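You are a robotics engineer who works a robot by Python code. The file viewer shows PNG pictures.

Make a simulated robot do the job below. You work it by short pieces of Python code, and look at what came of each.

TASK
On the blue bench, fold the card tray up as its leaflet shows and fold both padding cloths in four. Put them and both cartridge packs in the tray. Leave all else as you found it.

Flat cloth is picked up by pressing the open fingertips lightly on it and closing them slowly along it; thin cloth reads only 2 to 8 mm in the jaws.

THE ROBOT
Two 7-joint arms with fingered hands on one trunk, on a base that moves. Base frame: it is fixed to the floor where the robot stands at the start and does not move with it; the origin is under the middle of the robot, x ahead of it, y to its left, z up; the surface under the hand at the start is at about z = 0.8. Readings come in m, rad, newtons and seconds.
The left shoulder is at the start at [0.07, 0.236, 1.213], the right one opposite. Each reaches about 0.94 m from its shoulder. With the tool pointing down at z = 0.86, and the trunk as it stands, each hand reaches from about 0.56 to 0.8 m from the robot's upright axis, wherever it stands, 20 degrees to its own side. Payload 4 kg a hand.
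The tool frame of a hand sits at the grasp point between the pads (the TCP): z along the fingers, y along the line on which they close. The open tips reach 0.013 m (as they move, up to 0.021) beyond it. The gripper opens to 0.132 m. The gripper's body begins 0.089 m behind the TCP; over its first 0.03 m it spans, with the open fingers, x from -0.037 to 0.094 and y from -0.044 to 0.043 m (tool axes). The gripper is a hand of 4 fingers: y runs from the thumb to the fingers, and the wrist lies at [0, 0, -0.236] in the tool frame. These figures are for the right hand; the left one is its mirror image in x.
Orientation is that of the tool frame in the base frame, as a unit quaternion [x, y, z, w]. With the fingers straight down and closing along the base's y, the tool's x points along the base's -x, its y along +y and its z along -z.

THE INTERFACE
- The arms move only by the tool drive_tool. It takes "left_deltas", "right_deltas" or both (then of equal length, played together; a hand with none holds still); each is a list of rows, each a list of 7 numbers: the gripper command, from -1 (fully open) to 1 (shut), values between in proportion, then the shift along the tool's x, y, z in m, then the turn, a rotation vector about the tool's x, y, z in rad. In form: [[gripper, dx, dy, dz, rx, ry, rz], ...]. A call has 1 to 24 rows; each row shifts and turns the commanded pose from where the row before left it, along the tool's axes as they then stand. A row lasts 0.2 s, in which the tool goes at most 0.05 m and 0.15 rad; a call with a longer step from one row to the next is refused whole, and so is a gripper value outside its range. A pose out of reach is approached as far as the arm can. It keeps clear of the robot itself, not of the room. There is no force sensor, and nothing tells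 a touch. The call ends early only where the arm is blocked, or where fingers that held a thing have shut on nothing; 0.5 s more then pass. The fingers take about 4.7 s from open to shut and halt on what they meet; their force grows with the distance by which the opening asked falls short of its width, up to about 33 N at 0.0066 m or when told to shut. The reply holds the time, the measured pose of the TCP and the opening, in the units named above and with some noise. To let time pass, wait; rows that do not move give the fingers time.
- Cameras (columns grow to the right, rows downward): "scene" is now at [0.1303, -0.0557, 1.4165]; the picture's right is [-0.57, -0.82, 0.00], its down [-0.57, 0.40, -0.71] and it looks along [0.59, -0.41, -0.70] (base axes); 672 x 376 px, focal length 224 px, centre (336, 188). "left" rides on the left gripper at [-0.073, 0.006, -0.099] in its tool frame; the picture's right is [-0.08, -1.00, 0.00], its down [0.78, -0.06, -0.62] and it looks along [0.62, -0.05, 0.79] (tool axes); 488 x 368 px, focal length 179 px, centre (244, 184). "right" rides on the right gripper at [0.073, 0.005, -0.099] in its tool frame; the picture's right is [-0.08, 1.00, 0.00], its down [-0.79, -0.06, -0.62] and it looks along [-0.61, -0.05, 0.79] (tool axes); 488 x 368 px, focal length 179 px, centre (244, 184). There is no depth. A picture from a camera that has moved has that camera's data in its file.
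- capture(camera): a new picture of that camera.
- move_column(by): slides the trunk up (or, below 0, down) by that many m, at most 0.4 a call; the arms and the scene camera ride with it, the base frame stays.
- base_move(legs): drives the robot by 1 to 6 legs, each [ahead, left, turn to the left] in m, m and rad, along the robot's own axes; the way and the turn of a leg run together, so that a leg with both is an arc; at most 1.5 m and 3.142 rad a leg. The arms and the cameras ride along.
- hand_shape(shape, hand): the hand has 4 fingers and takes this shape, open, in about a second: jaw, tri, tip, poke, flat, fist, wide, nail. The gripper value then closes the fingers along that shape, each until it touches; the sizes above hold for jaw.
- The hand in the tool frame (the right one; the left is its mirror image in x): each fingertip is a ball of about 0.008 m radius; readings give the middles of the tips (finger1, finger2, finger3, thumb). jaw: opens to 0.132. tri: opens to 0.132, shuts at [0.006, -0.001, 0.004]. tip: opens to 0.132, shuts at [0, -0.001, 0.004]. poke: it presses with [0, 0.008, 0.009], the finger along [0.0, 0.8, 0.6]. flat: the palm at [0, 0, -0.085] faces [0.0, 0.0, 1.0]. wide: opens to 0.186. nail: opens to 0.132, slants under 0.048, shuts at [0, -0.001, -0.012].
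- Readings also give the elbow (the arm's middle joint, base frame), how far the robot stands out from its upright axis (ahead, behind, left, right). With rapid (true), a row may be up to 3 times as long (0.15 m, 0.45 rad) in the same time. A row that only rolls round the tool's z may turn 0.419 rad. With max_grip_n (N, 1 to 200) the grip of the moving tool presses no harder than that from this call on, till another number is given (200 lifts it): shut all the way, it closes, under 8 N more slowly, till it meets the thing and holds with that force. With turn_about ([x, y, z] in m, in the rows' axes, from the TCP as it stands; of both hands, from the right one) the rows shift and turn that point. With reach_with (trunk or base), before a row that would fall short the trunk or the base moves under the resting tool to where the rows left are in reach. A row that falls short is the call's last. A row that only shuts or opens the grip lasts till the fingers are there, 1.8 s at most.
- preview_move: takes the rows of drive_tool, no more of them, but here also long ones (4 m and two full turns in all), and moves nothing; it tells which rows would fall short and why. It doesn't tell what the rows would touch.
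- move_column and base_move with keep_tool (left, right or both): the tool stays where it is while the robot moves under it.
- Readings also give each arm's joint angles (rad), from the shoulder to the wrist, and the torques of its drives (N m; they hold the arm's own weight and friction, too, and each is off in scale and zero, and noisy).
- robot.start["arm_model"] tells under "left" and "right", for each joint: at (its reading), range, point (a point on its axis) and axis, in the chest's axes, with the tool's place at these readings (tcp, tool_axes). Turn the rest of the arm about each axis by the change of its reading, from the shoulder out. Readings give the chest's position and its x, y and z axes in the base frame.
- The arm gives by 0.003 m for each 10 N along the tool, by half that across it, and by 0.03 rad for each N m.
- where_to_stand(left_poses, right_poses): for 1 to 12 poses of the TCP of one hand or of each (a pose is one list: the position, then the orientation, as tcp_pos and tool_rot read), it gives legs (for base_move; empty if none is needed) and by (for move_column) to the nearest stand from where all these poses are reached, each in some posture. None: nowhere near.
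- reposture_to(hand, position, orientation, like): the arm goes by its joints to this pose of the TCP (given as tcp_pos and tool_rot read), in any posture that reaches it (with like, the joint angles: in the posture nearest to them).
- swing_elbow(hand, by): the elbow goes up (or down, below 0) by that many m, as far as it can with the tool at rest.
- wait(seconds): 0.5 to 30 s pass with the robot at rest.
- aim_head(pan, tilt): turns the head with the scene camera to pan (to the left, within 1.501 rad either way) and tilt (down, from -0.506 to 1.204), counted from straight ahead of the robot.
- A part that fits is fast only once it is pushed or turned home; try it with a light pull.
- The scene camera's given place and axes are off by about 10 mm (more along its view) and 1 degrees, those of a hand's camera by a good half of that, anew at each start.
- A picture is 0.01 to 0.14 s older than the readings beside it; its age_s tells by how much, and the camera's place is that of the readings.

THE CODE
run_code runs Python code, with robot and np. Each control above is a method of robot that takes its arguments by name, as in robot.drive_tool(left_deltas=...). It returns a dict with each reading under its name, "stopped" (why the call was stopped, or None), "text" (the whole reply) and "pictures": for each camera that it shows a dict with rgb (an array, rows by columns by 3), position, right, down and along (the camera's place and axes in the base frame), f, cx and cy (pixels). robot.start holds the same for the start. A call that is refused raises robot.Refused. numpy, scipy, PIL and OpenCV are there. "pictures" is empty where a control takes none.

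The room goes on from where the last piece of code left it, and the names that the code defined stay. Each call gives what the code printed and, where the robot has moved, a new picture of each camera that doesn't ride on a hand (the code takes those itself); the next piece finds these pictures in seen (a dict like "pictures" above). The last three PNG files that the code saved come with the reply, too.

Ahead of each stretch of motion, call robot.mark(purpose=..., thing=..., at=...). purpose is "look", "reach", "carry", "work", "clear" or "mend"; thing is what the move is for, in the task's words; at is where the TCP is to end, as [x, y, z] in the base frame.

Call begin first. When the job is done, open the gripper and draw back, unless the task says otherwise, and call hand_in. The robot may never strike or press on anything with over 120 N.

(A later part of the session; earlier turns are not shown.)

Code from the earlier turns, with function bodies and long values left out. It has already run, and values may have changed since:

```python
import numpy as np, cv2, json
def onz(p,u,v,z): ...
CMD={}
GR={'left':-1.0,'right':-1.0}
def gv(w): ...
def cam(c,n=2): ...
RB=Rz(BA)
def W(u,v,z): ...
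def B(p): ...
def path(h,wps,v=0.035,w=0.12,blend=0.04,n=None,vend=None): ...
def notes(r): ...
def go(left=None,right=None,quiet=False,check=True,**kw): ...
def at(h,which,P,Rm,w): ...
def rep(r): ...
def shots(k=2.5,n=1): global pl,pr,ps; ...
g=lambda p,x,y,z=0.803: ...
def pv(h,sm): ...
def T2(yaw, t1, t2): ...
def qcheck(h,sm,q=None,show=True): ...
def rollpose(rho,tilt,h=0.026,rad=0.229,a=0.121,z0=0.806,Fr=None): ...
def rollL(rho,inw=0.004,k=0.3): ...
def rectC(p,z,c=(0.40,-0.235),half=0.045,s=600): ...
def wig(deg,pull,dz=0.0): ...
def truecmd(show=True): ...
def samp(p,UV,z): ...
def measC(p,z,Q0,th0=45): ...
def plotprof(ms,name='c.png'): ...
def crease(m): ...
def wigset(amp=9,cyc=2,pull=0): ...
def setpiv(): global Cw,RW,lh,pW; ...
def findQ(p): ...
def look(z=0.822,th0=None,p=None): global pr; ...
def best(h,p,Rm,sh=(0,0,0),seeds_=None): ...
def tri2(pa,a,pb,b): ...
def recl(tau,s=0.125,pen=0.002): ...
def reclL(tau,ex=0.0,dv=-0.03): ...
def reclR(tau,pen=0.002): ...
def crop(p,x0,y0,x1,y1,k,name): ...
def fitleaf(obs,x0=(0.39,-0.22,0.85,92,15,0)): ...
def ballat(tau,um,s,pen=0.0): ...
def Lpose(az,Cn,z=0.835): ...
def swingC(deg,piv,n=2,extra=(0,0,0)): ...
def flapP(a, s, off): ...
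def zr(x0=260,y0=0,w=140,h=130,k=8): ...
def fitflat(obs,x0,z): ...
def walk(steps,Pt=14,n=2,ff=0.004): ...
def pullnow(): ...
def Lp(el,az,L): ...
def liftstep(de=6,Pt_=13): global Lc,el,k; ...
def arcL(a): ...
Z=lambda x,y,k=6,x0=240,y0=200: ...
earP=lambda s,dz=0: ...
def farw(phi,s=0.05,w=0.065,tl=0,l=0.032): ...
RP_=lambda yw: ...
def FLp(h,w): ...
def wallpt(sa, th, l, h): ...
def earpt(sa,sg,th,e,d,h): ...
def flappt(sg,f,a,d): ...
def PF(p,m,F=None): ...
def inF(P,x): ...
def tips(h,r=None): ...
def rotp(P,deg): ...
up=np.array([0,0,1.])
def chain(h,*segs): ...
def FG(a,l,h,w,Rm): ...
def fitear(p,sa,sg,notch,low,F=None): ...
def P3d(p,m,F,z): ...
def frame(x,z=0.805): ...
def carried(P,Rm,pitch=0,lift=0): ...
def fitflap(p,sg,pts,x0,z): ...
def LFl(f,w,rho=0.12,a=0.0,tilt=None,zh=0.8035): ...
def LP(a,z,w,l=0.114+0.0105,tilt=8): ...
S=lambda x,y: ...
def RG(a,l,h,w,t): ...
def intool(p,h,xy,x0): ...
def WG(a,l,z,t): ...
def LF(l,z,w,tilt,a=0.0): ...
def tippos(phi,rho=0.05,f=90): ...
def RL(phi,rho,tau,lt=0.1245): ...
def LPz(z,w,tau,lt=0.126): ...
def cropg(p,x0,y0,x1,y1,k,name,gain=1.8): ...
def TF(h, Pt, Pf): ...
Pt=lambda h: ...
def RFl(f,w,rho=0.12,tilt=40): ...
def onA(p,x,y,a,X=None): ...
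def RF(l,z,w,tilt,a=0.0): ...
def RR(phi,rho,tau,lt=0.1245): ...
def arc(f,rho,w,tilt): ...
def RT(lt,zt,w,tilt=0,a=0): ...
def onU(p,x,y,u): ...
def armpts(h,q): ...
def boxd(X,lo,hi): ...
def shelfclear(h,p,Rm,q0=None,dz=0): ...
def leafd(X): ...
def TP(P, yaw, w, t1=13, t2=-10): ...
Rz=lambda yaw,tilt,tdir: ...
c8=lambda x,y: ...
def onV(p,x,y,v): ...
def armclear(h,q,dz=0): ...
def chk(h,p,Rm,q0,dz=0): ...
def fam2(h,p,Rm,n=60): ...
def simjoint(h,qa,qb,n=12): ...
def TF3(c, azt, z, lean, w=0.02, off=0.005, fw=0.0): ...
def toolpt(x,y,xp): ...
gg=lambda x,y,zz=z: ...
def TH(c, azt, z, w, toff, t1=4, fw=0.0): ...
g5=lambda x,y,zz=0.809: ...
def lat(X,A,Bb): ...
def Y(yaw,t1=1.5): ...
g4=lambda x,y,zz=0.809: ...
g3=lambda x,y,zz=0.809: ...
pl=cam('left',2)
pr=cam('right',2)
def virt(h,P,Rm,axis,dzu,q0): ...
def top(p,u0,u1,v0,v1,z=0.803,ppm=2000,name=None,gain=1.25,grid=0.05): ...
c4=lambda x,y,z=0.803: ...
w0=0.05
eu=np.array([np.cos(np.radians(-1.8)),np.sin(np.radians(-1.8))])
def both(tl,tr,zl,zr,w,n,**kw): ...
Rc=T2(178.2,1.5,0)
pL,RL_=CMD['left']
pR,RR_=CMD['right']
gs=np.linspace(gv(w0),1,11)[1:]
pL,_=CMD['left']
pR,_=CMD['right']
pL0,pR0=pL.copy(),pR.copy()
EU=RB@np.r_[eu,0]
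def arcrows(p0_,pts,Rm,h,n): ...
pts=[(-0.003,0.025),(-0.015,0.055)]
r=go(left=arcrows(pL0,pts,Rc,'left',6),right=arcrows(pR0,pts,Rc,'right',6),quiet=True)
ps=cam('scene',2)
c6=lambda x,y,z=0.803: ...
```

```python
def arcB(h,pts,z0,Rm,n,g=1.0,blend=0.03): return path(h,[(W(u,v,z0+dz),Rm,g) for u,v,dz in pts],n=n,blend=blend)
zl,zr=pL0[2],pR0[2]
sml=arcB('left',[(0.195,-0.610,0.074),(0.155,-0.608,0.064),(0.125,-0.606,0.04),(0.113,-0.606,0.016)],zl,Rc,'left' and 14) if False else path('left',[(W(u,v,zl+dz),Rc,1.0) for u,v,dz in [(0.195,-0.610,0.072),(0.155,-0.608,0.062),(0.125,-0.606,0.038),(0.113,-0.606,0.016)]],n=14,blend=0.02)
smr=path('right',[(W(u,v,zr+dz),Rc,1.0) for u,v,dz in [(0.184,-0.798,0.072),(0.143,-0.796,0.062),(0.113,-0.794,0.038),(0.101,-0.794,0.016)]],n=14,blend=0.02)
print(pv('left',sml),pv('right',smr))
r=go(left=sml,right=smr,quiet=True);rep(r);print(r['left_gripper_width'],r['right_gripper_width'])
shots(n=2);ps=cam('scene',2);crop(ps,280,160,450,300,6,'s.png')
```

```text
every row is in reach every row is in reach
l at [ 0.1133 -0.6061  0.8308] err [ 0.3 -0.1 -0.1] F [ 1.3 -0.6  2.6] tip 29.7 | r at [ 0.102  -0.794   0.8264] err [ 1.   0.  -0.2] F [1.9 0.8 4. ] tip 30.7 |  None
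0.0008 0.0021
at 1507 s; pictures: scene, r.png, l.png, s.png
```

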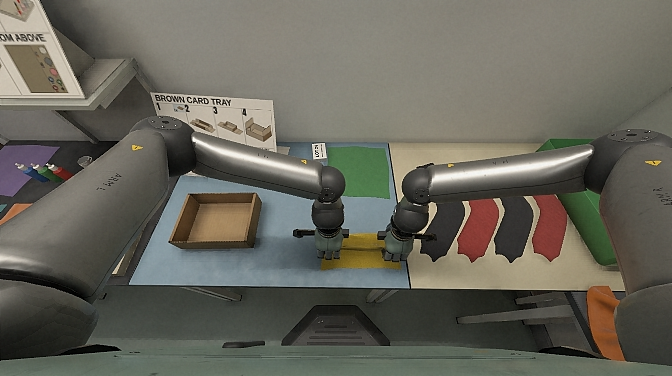

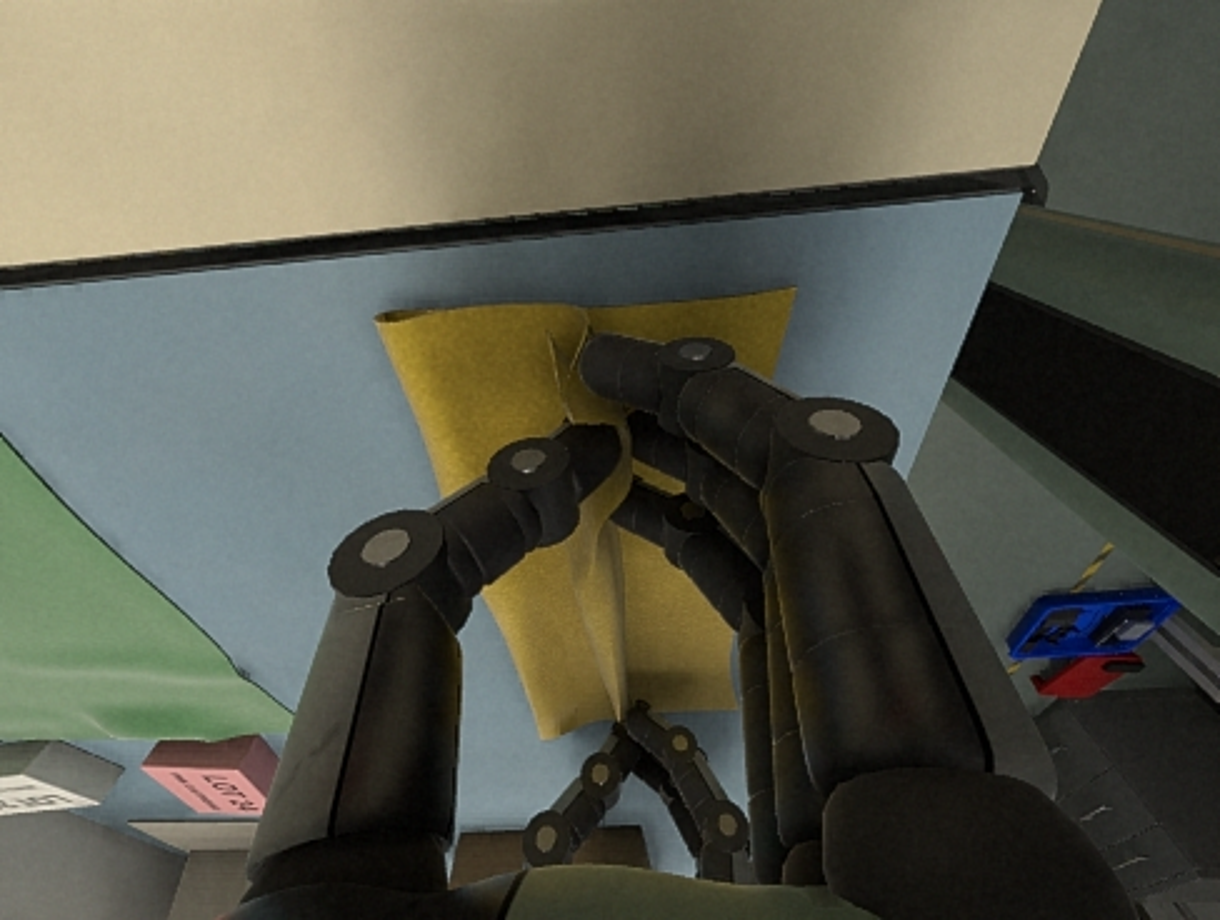

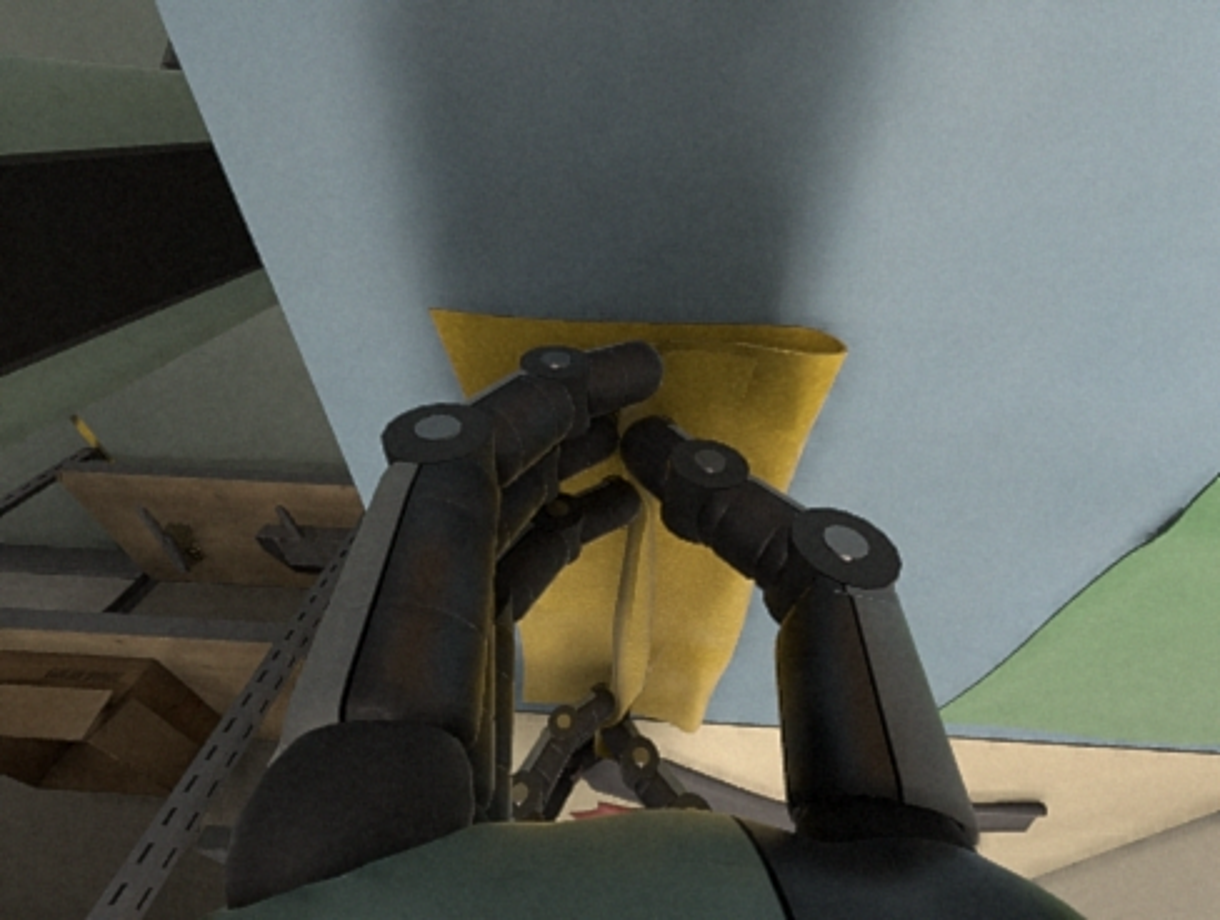

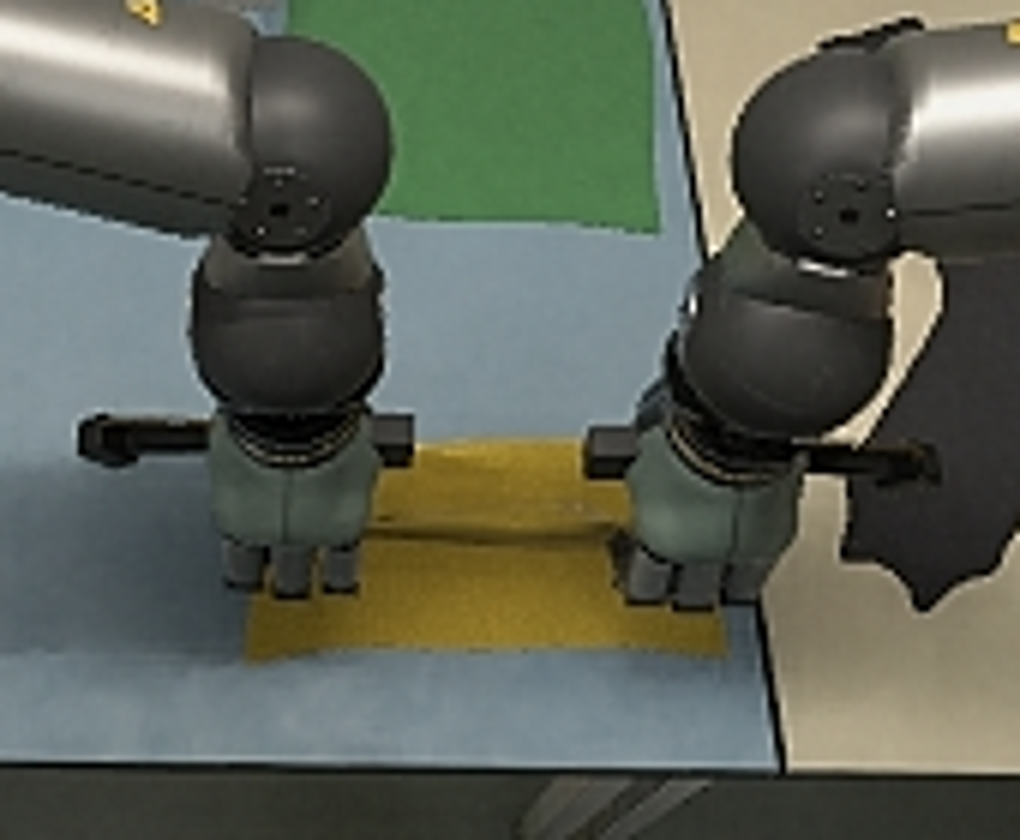

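```python
p,Rm=CMD['left']
sm=[(p,Rm,gv(0.03))]+path('left',[(p+0.07*up+0.005*EU,Rm,gv(0.05))],n=6)
sm=[sm[0]]+[(a,b,min(c,gv(0.03))) for a,b,c in sm[1:]]
r=go(left=sm,quiet=True);rep(r)
shots(n=2);ps=cam('scene',2);crop(ps,280,160,450,300,6,'s.png')
```

```text
l at [ 0.1182 -0.6059  0.9009] err [ 0.2  0.3 -0. ] F [ 0.6 -0.5  2.2] tip 1.4 | r at [ 0.1018 -0.7942  0.8263] err [ 0.8 -0.2 -0.3] F [1.9 0.5 2.2] tip 30.7 |  None
at 1509 s; pictures: scene, r.png, l.png, s.png
```

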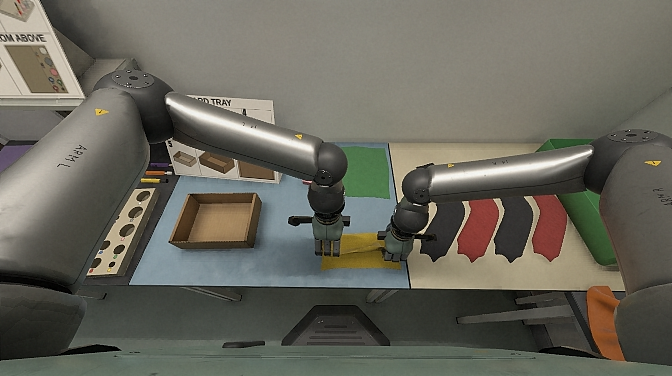

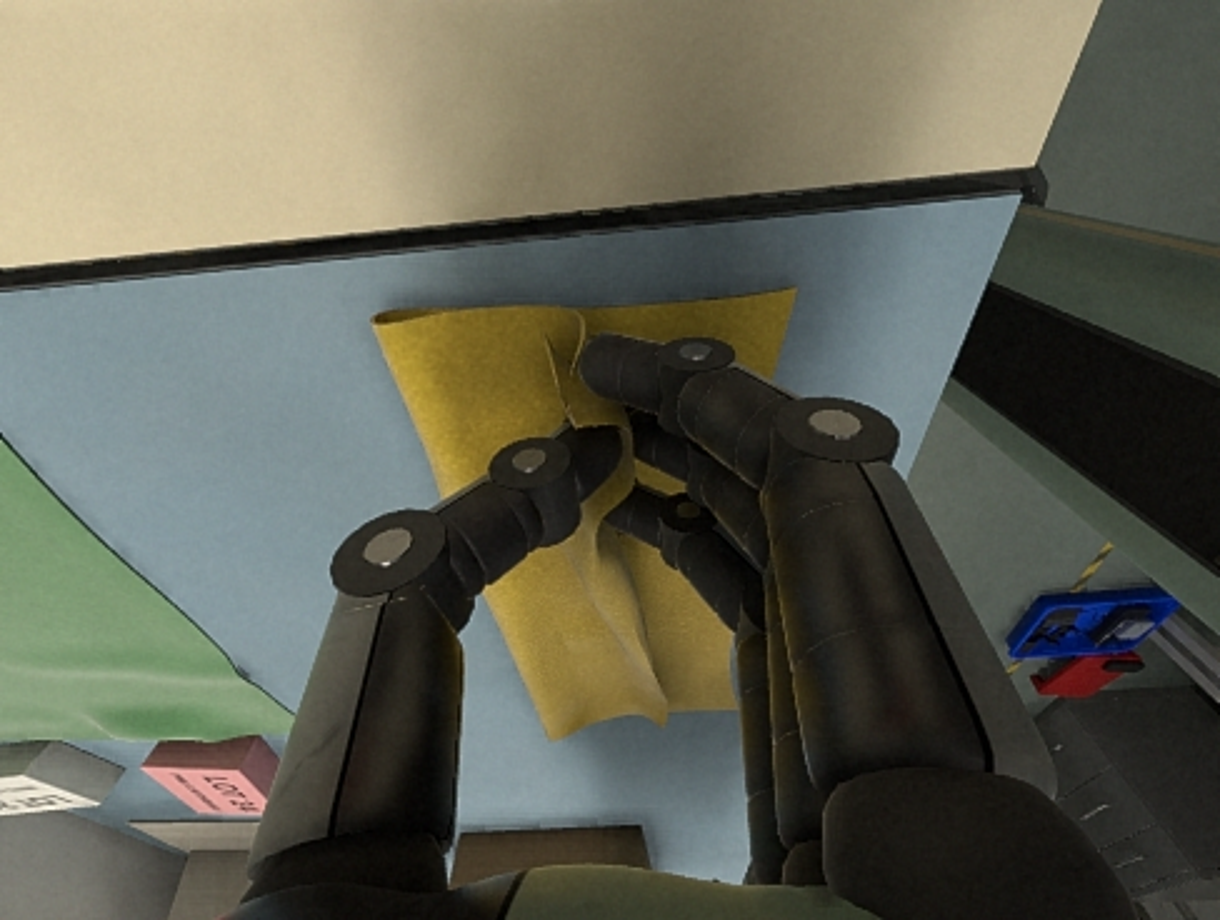

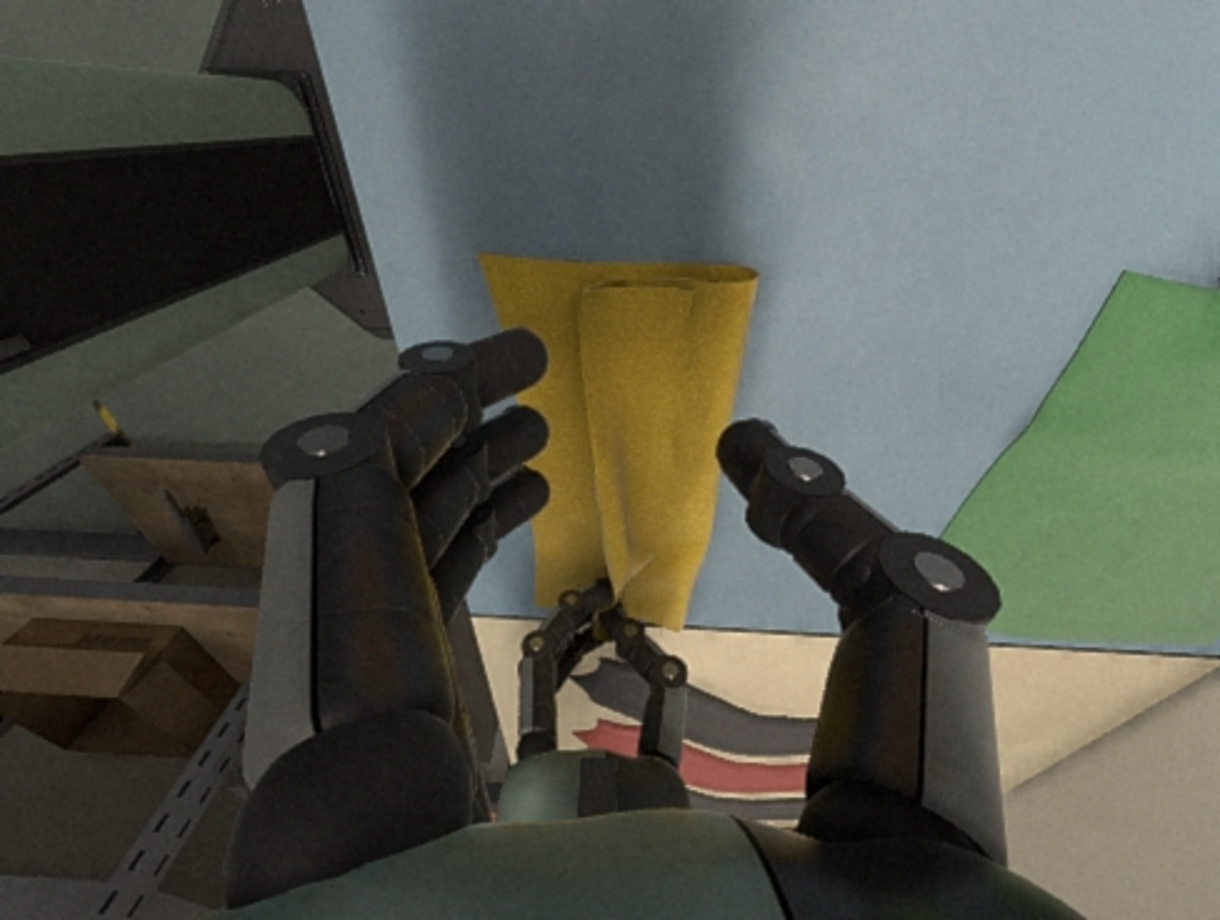

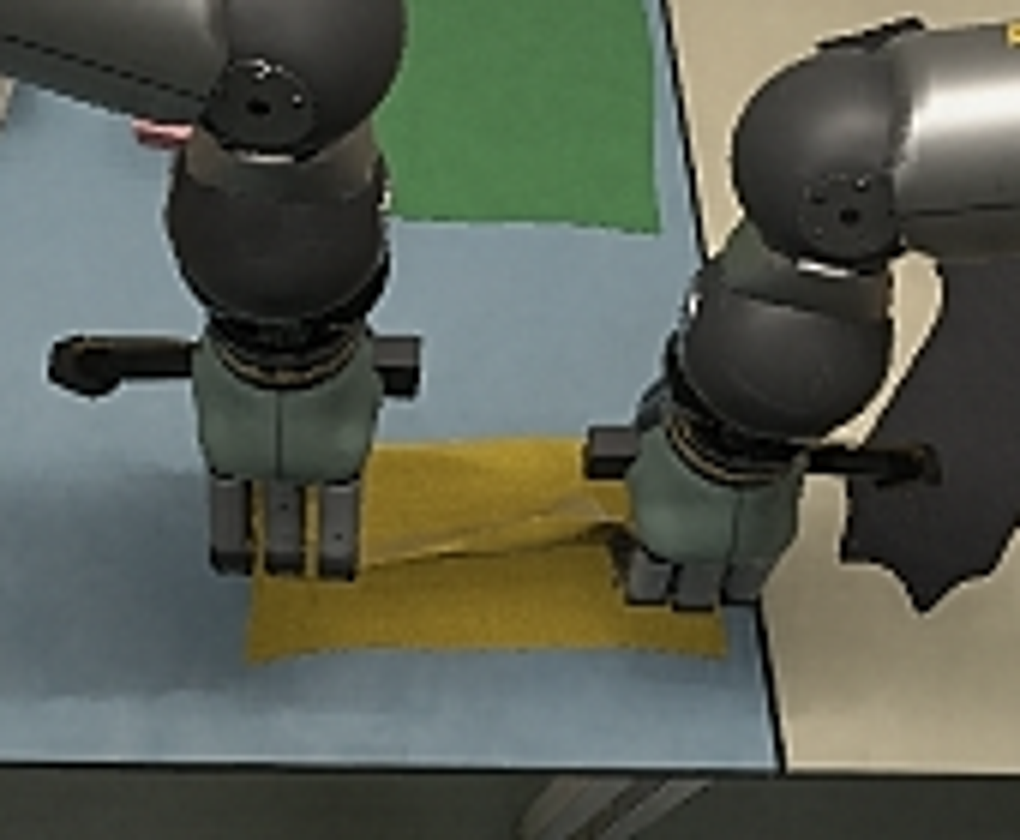

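```python
for xy in ((695,290),(678,365),(580,297),(590,420),(757,275),(480,253),(682,630),(536,603),(655,555)):print(xy,g(pl,*xy,0.808).round(3))
Rs=T2(179,-14,0)
e=at('left','f2',W(0.137,-0.616,0.8165),Rs,0.05)
sm=path('left',[(e[0]+0.02*up,e[1],e[2]),e],v=0.018,blend=0.005);print(len(sm),pv('left',sm))
robot.mark(purpose='work',thing='yellow padding cloth (smooth the margin out)',at=list(map(float,W(0.09,-0.616,0.825))))
rl0=r
r=go(left=sm,quiet=True);rep(r);print([B(x).round(4) for x in tips('left')])
shots(n=2)
```

```text
(695, 290) [ 0.143 -0.588  0.808]
(678, 365) [ 0.14  -0.623  0.808]
(580, 297) [ 0.095 -0.593  0.808]
(590, 420) [ 0.099 -0.655  0.808]
(757, 275) [ 0.167 -0.582  0.808]
(480, 253) [ 0.055 -0.577  0.808]
(682, 630) [ 0.169 -0.842  0.808]
(536, 603) [ 0.059 -0.817  0.808]
(655, 555) [ 0.141 -0.757  0.808]
8 every row is in reach
l at [ 0.1678 -0.6165  0.8293] err [-0. -0. -0.] F [-0.5  0.6  0.6] tip 1.1 | r at [ 0.1019 -0.7942  0.8265] err [ 0.9 -0.2 -0.1] F [1.8 0.1 4.6] tip 30.7 |  None
[array([ 0.1376, -0.5928,  0.8159]), array([ 0.137 , -0.616 ,  0.8163]), array([ 0.1365, -0.639 ,  0.8163]), array([ 0.2016, -0.6173,  0.8349])]
at 1511 s; pictures: scene, r.png, l.png
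```

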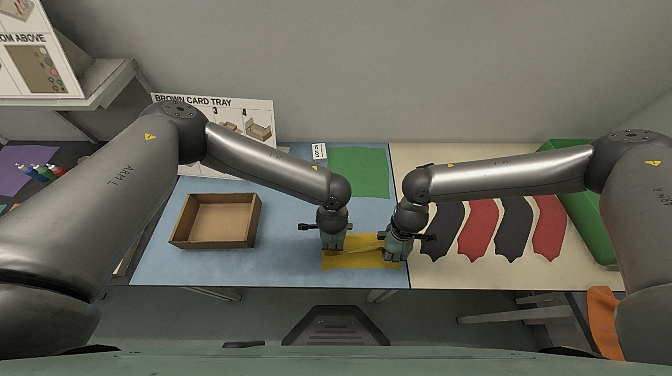

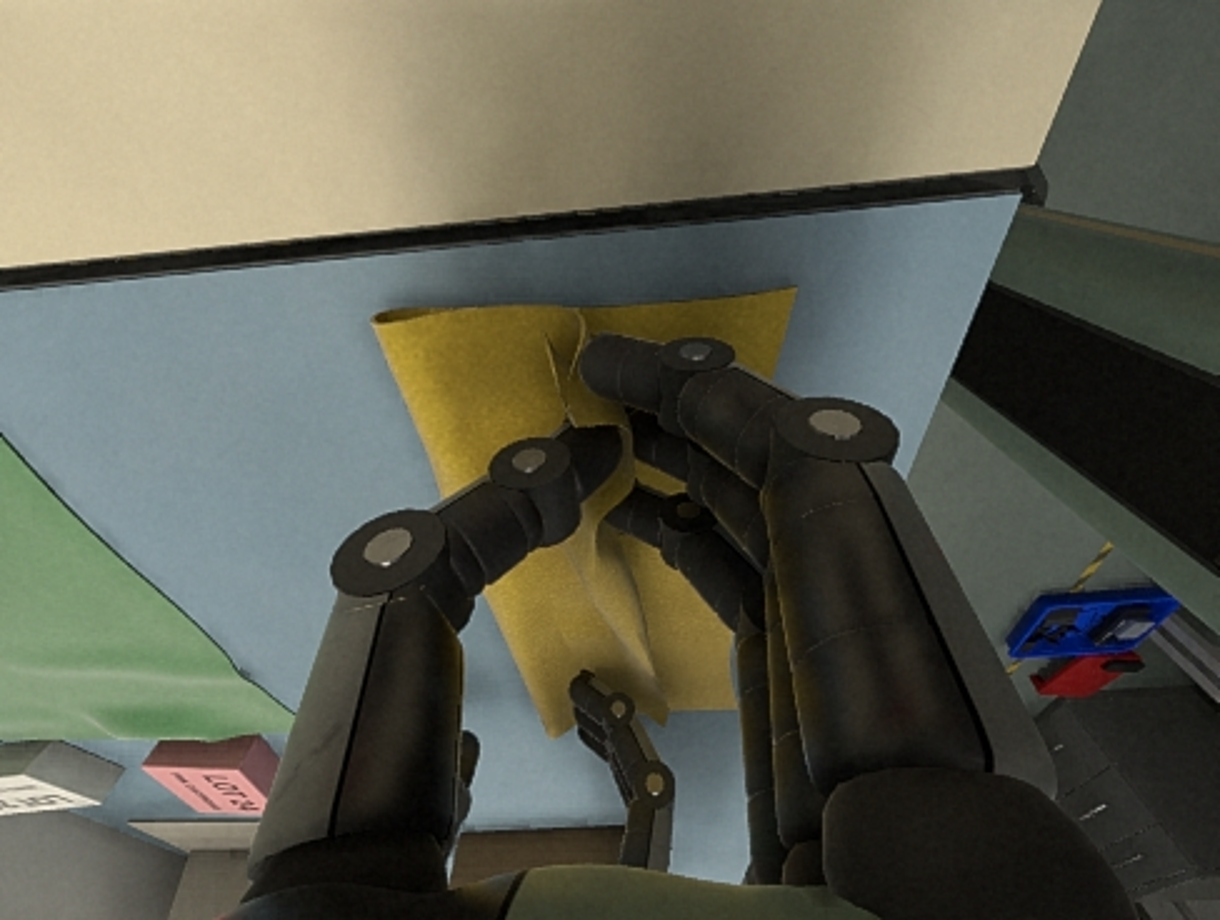

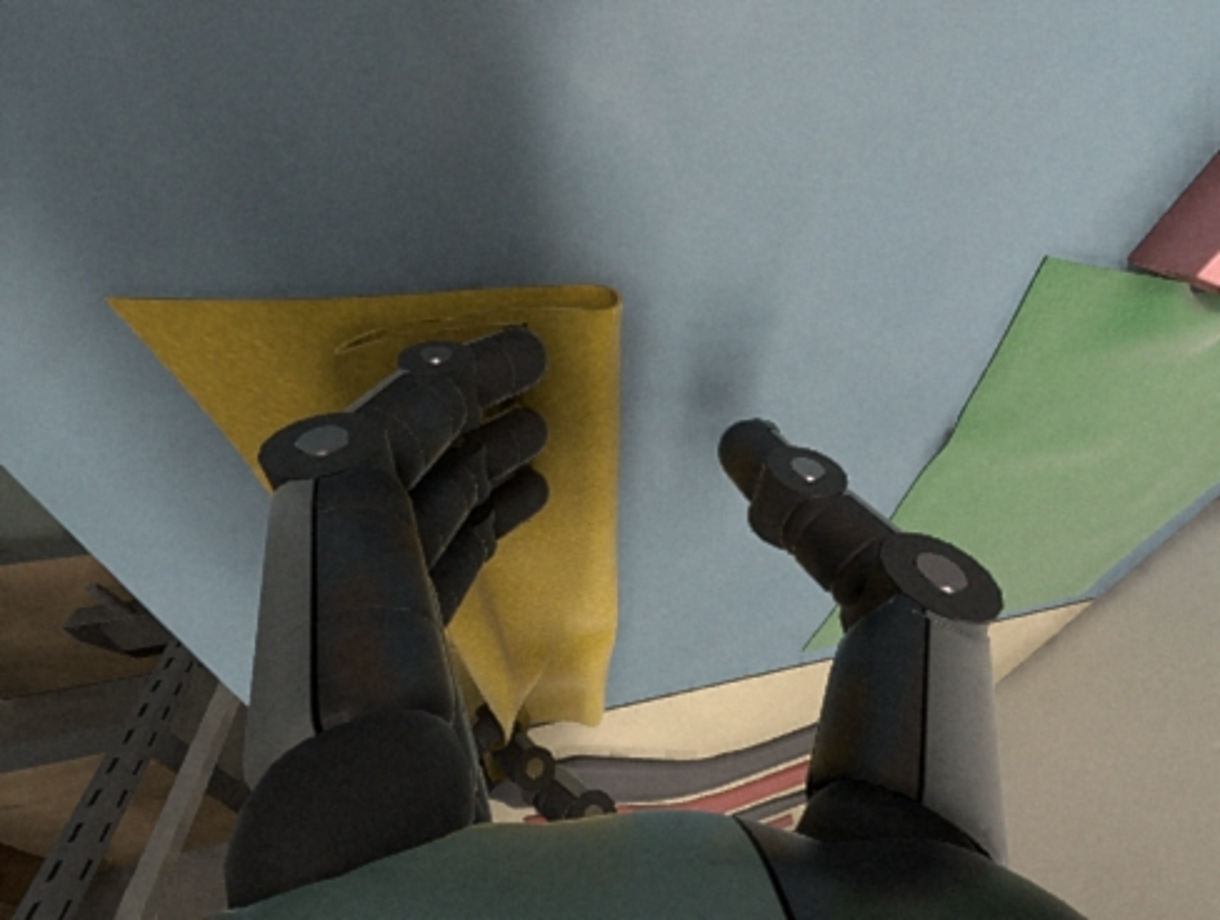

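```python
e=at('left','f2',W(0.134,-0.616,0.8132),Rs,0.05)
r=go(left=path('left',[e],n=2),quiet=True);rep(r);print([B(x).round(4) for x in tips('left')])
e=at('left','f2',W(0.109,-0.616,0.8132),Rs,0.05)
r=go(left=path('left',[e],n=5),quiet=True);rep(r)
shots(n=2)
```

```text
l at [ 0.1645 -0.6168  0.8262] err [-0.3 -0.2  0.2] F [-0.7  1.2  4.1] tip 0.9 | r at [ 0.1019 -0.7942  0.8265] err [ 0.9 -0.2 -0.1] F [1.8 0.1 3.5] tip 30.7 |  None
[array([ 0.135 , -0.5934,  0.8136]), array([ 0.1337, -0.6163,  0.8132]), array([ 0.1332, -0.6392,  0.8132]), array([ 0.1983, -0.6176,  0.8318])]
l at [ 0.1396 -0.6167  0.8258] err [-0.2 -0.2 -0.2] F [0.2 1.1 3.5] tip 1.6 | r at [ 0.102  -0.7942  0.8265] err [ 1.  -0.2 -0.1] F [1.9 0.6 4.7] tip 30.7 |  None
at 1513 s; pictures: scene, r.png, l.png
```

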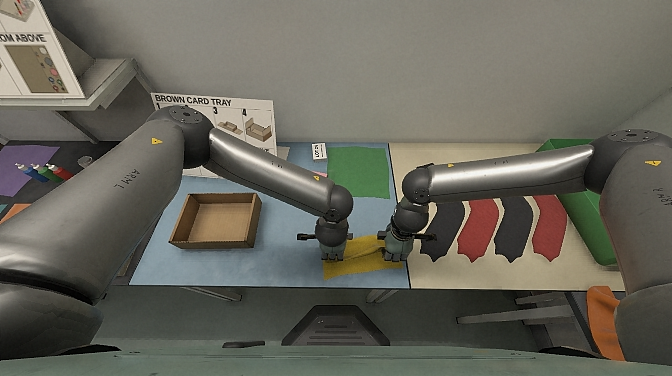

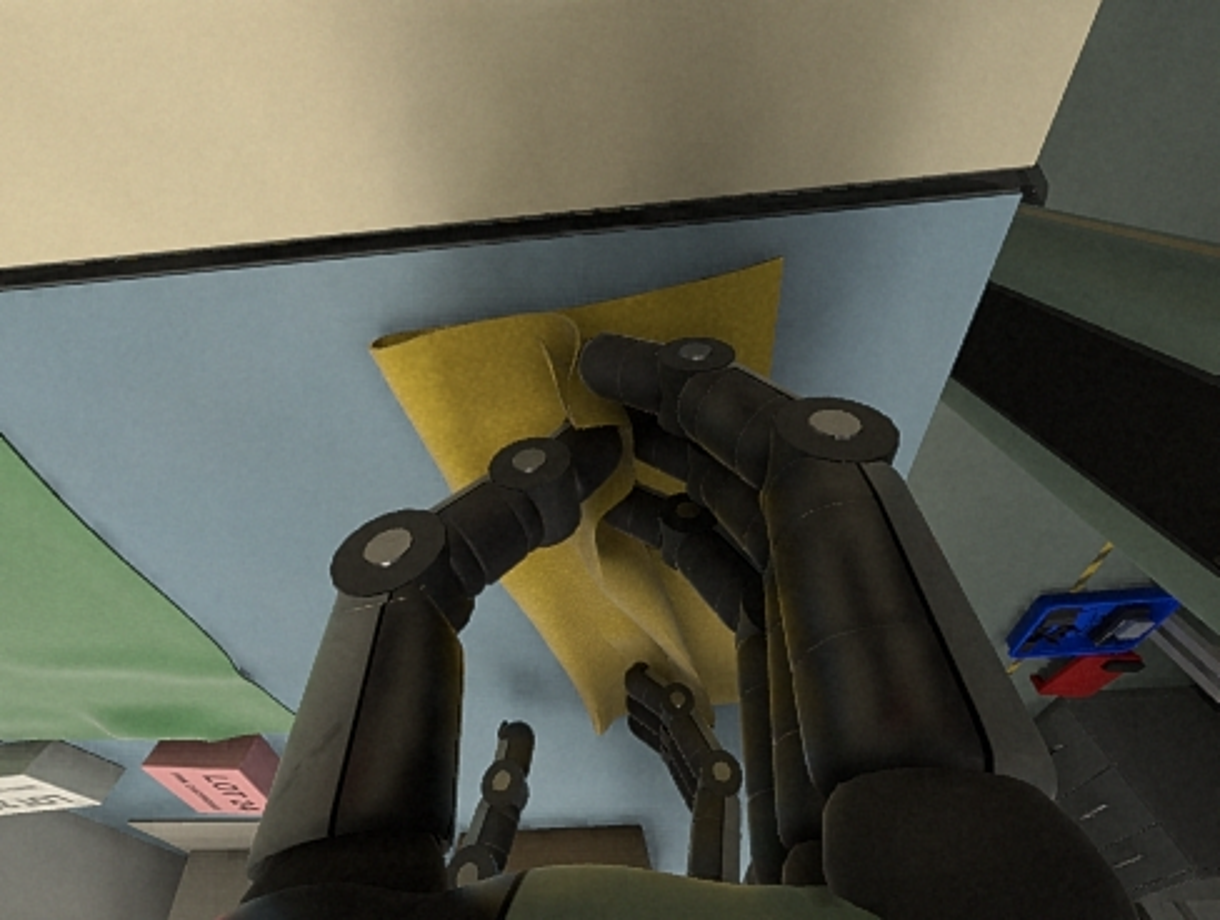

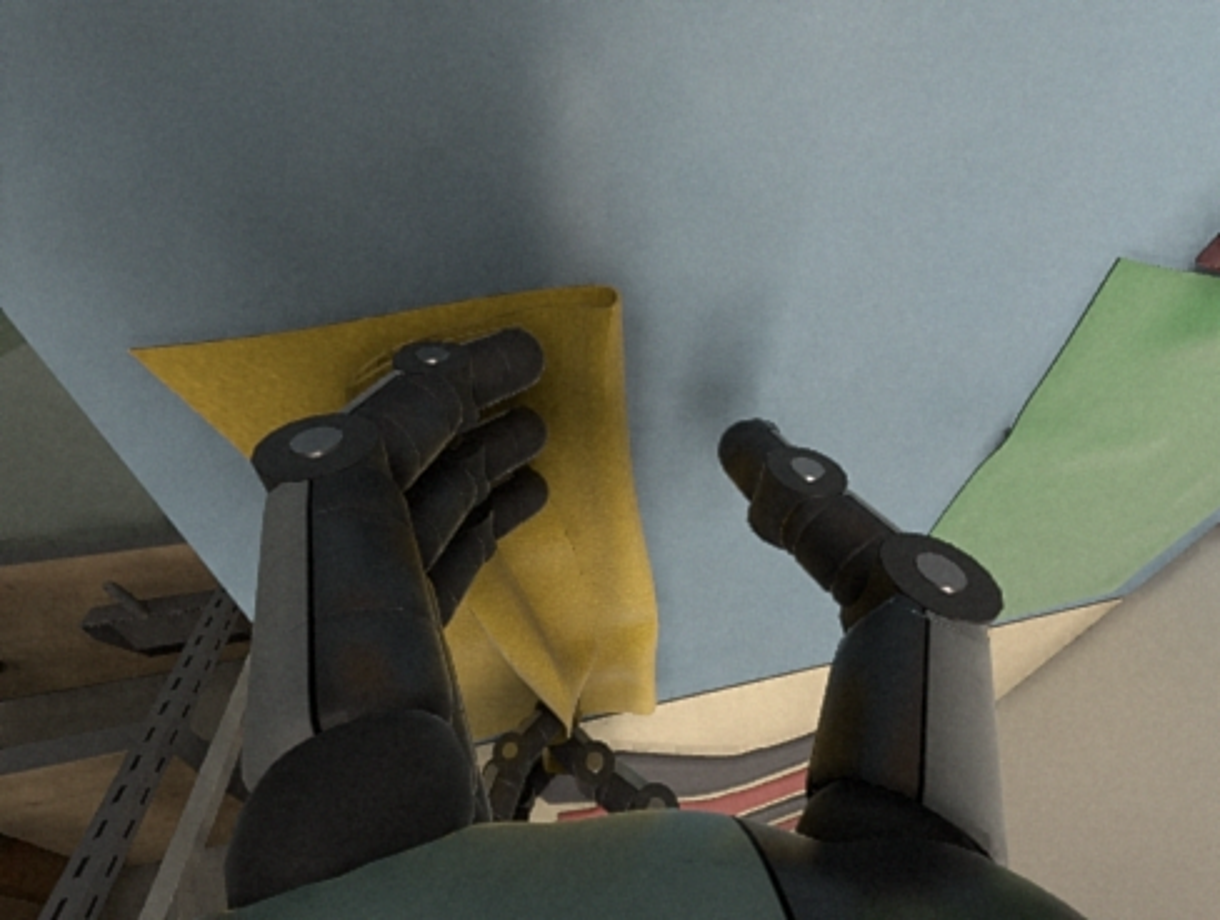

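```python
vv=-0.616
def TFl(uf,zf,ut,zt,v=vv,h='left'): return TF(h,W(ut,v+(ut-uf)*-0.017,zt),W(uf,v,zf))
s1=[at('left','f2',W(0.135,vv,0.8132),Rs,0.03),TFl(0.135,0.8130,0.159,0.8185),TFl(0.135,0.8128,0.159,0.8100)]
sm=chain('left',([s1[0]],dict(n=5)),([s1[1]],dict(n=5)),([s1[2]],dict(n=3)))
print(len(sm),pv('left',sm))
r=go(left=sm,quiet=True,max_grip_n=5);rep(r);print([B(x).round(4) for x in tips('left')],r['left_gripper_width'])
shots(n=2)
```

```text
13 every row is in reach
l at [ 0.1472 -0.6167  0.8166] err [ 0.3 -0.5  0.6] F [0.4 0.5 0.8] tip 24.6 | r at [ 0.1021 -0.7942  0.8265] err [ 1.1 -0.2 -0.1] F [1.8 0.6 4.5] tip 30.7 |  None
[array([ 0.1357, -0.5929,  0.8148]), array([ 0.138 , -0.6161,  0.814 ]), array([ 0.1347, -0.6393,  0.8145]), array([ 0.1563, -0.6173,  0.8128])] 0.0099
at 1516 s; pictures: scene, r.png, l.png
```

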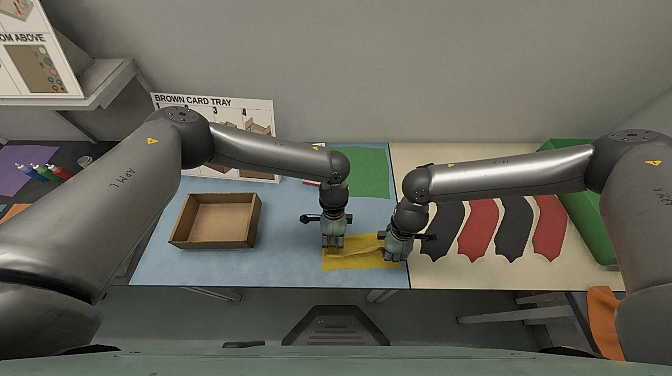

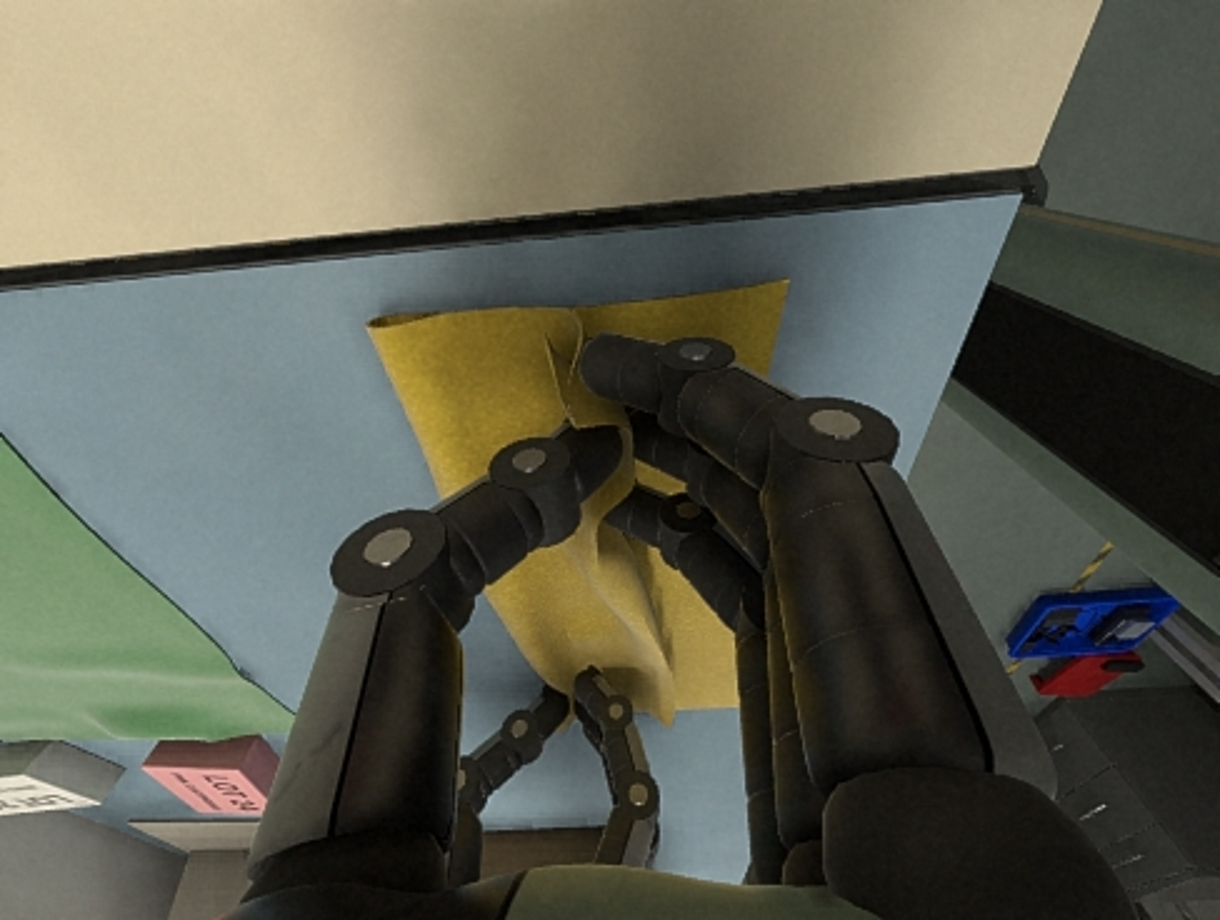

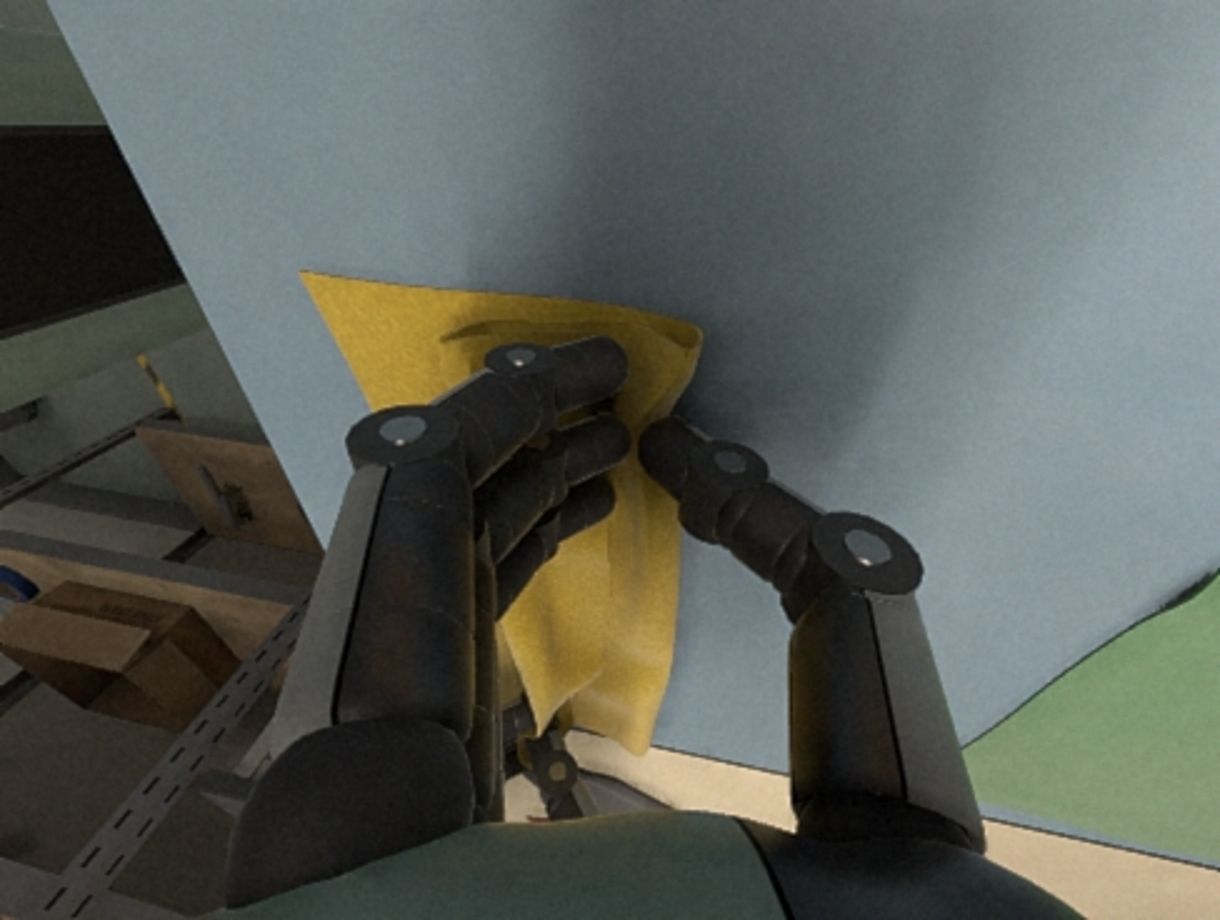

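```python
sm=path('left',[TFl(0.108,0.8126,0.156,0.8088)],n=7)
r=go(left=sm,quiet=True,max_grip_n=12);rep(r);print([B(x).round(4) for x in tips('left')],r['left_gripper_width'])
shots(n=2)
```

```text
l at [ 0.1298 -0.6168  0.8181] err [-1.9 -0.4  2.8] F [-2.2  0.9  7.1] tip 9.5 | r at [ 0.1015 -0.7942  0.8266] err [ 0.5 -0.2 -0. ] F [1.8 0.1 3.7] tip 30.7 |  None
[array([ 0.1074, -0.5934,  0.8153]), array([ 0.106 , -0.6164,  0.8153]), array([ 0.1058, -0.64  ,  0.8156]), array([ 0.1555, -0.6171,  0.8125])] 0.0333
at 1518 s; pictures: scene, r.png, l.png
```

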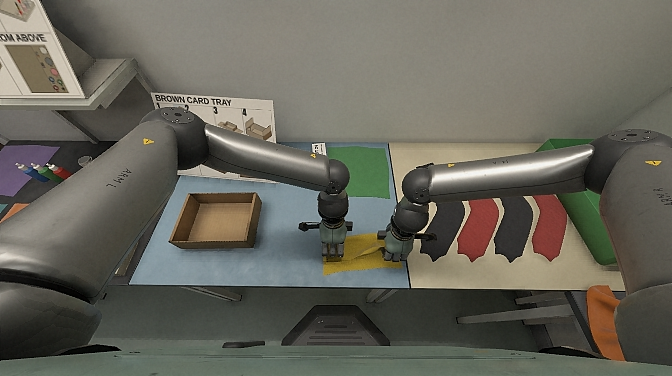

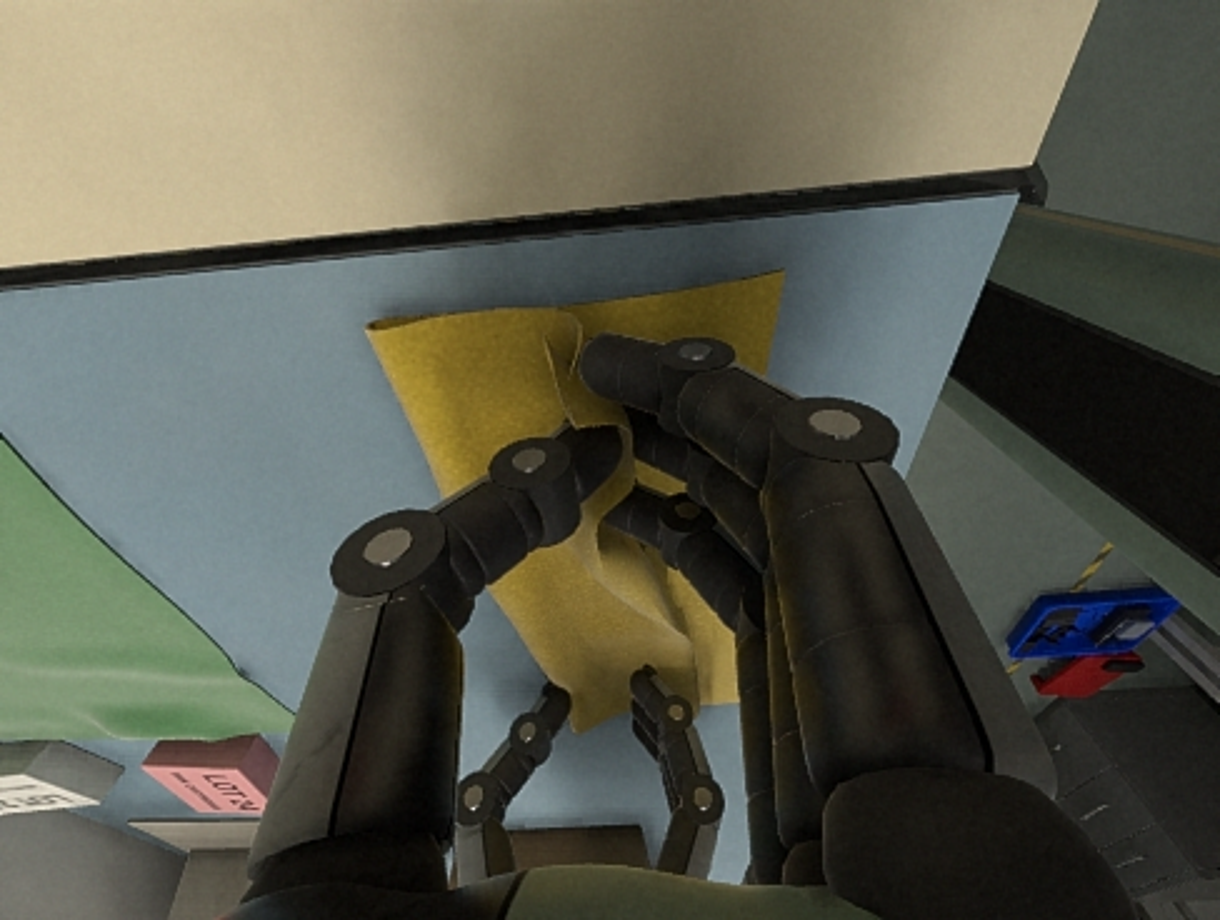

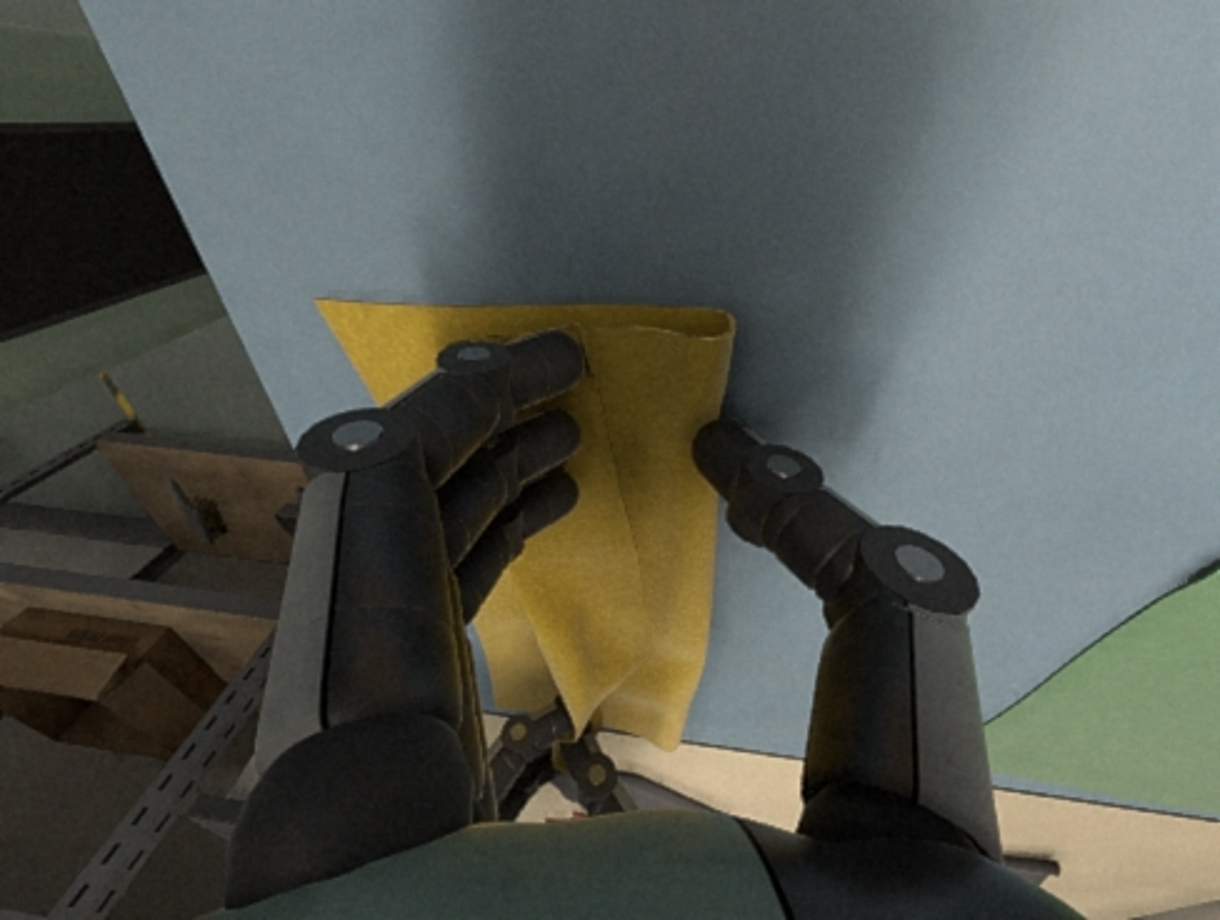

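```python
sm=path('left',[TFl(0.046,0.8118,0.157,0.8090)],n=14)
r=go(left=sm,quiet=True);rep(r);print([B(x).round(4) for x in tips('left')],r['left_gripper_width'])
p,Rm=CMD['left']
r=go(left=path('left',[(p+0.035*up,Rm,GR['left'])],n=4),quiet=True)
shots(n=2);ps=cam('scene',2);crop(ps,280,160,450,300,6,'s.png')
```

```text
l at [ 0.101  -0.6176  0.8166] err [ 0.1 -0.7  1.7] F [0.5 0.9 5.3] tip 26.1 | r at [ 0.1018 -0.7942  0.8267] err [ 0.8 -0.2  0.1] F [1.7 0.5 4.7] tip 30.7 |  None
[array([ 0.047 , -0.5944,  0.8128]), array([ 0.0477, -0.6166,  0.8131]), array([ 0.0462, -0.6398,  0.8138]), array([ 0.1611, -0.6189,  0.812 ])] 0.0923
at 1523 s; pictures: scene, r.png, l.png, s.png
```

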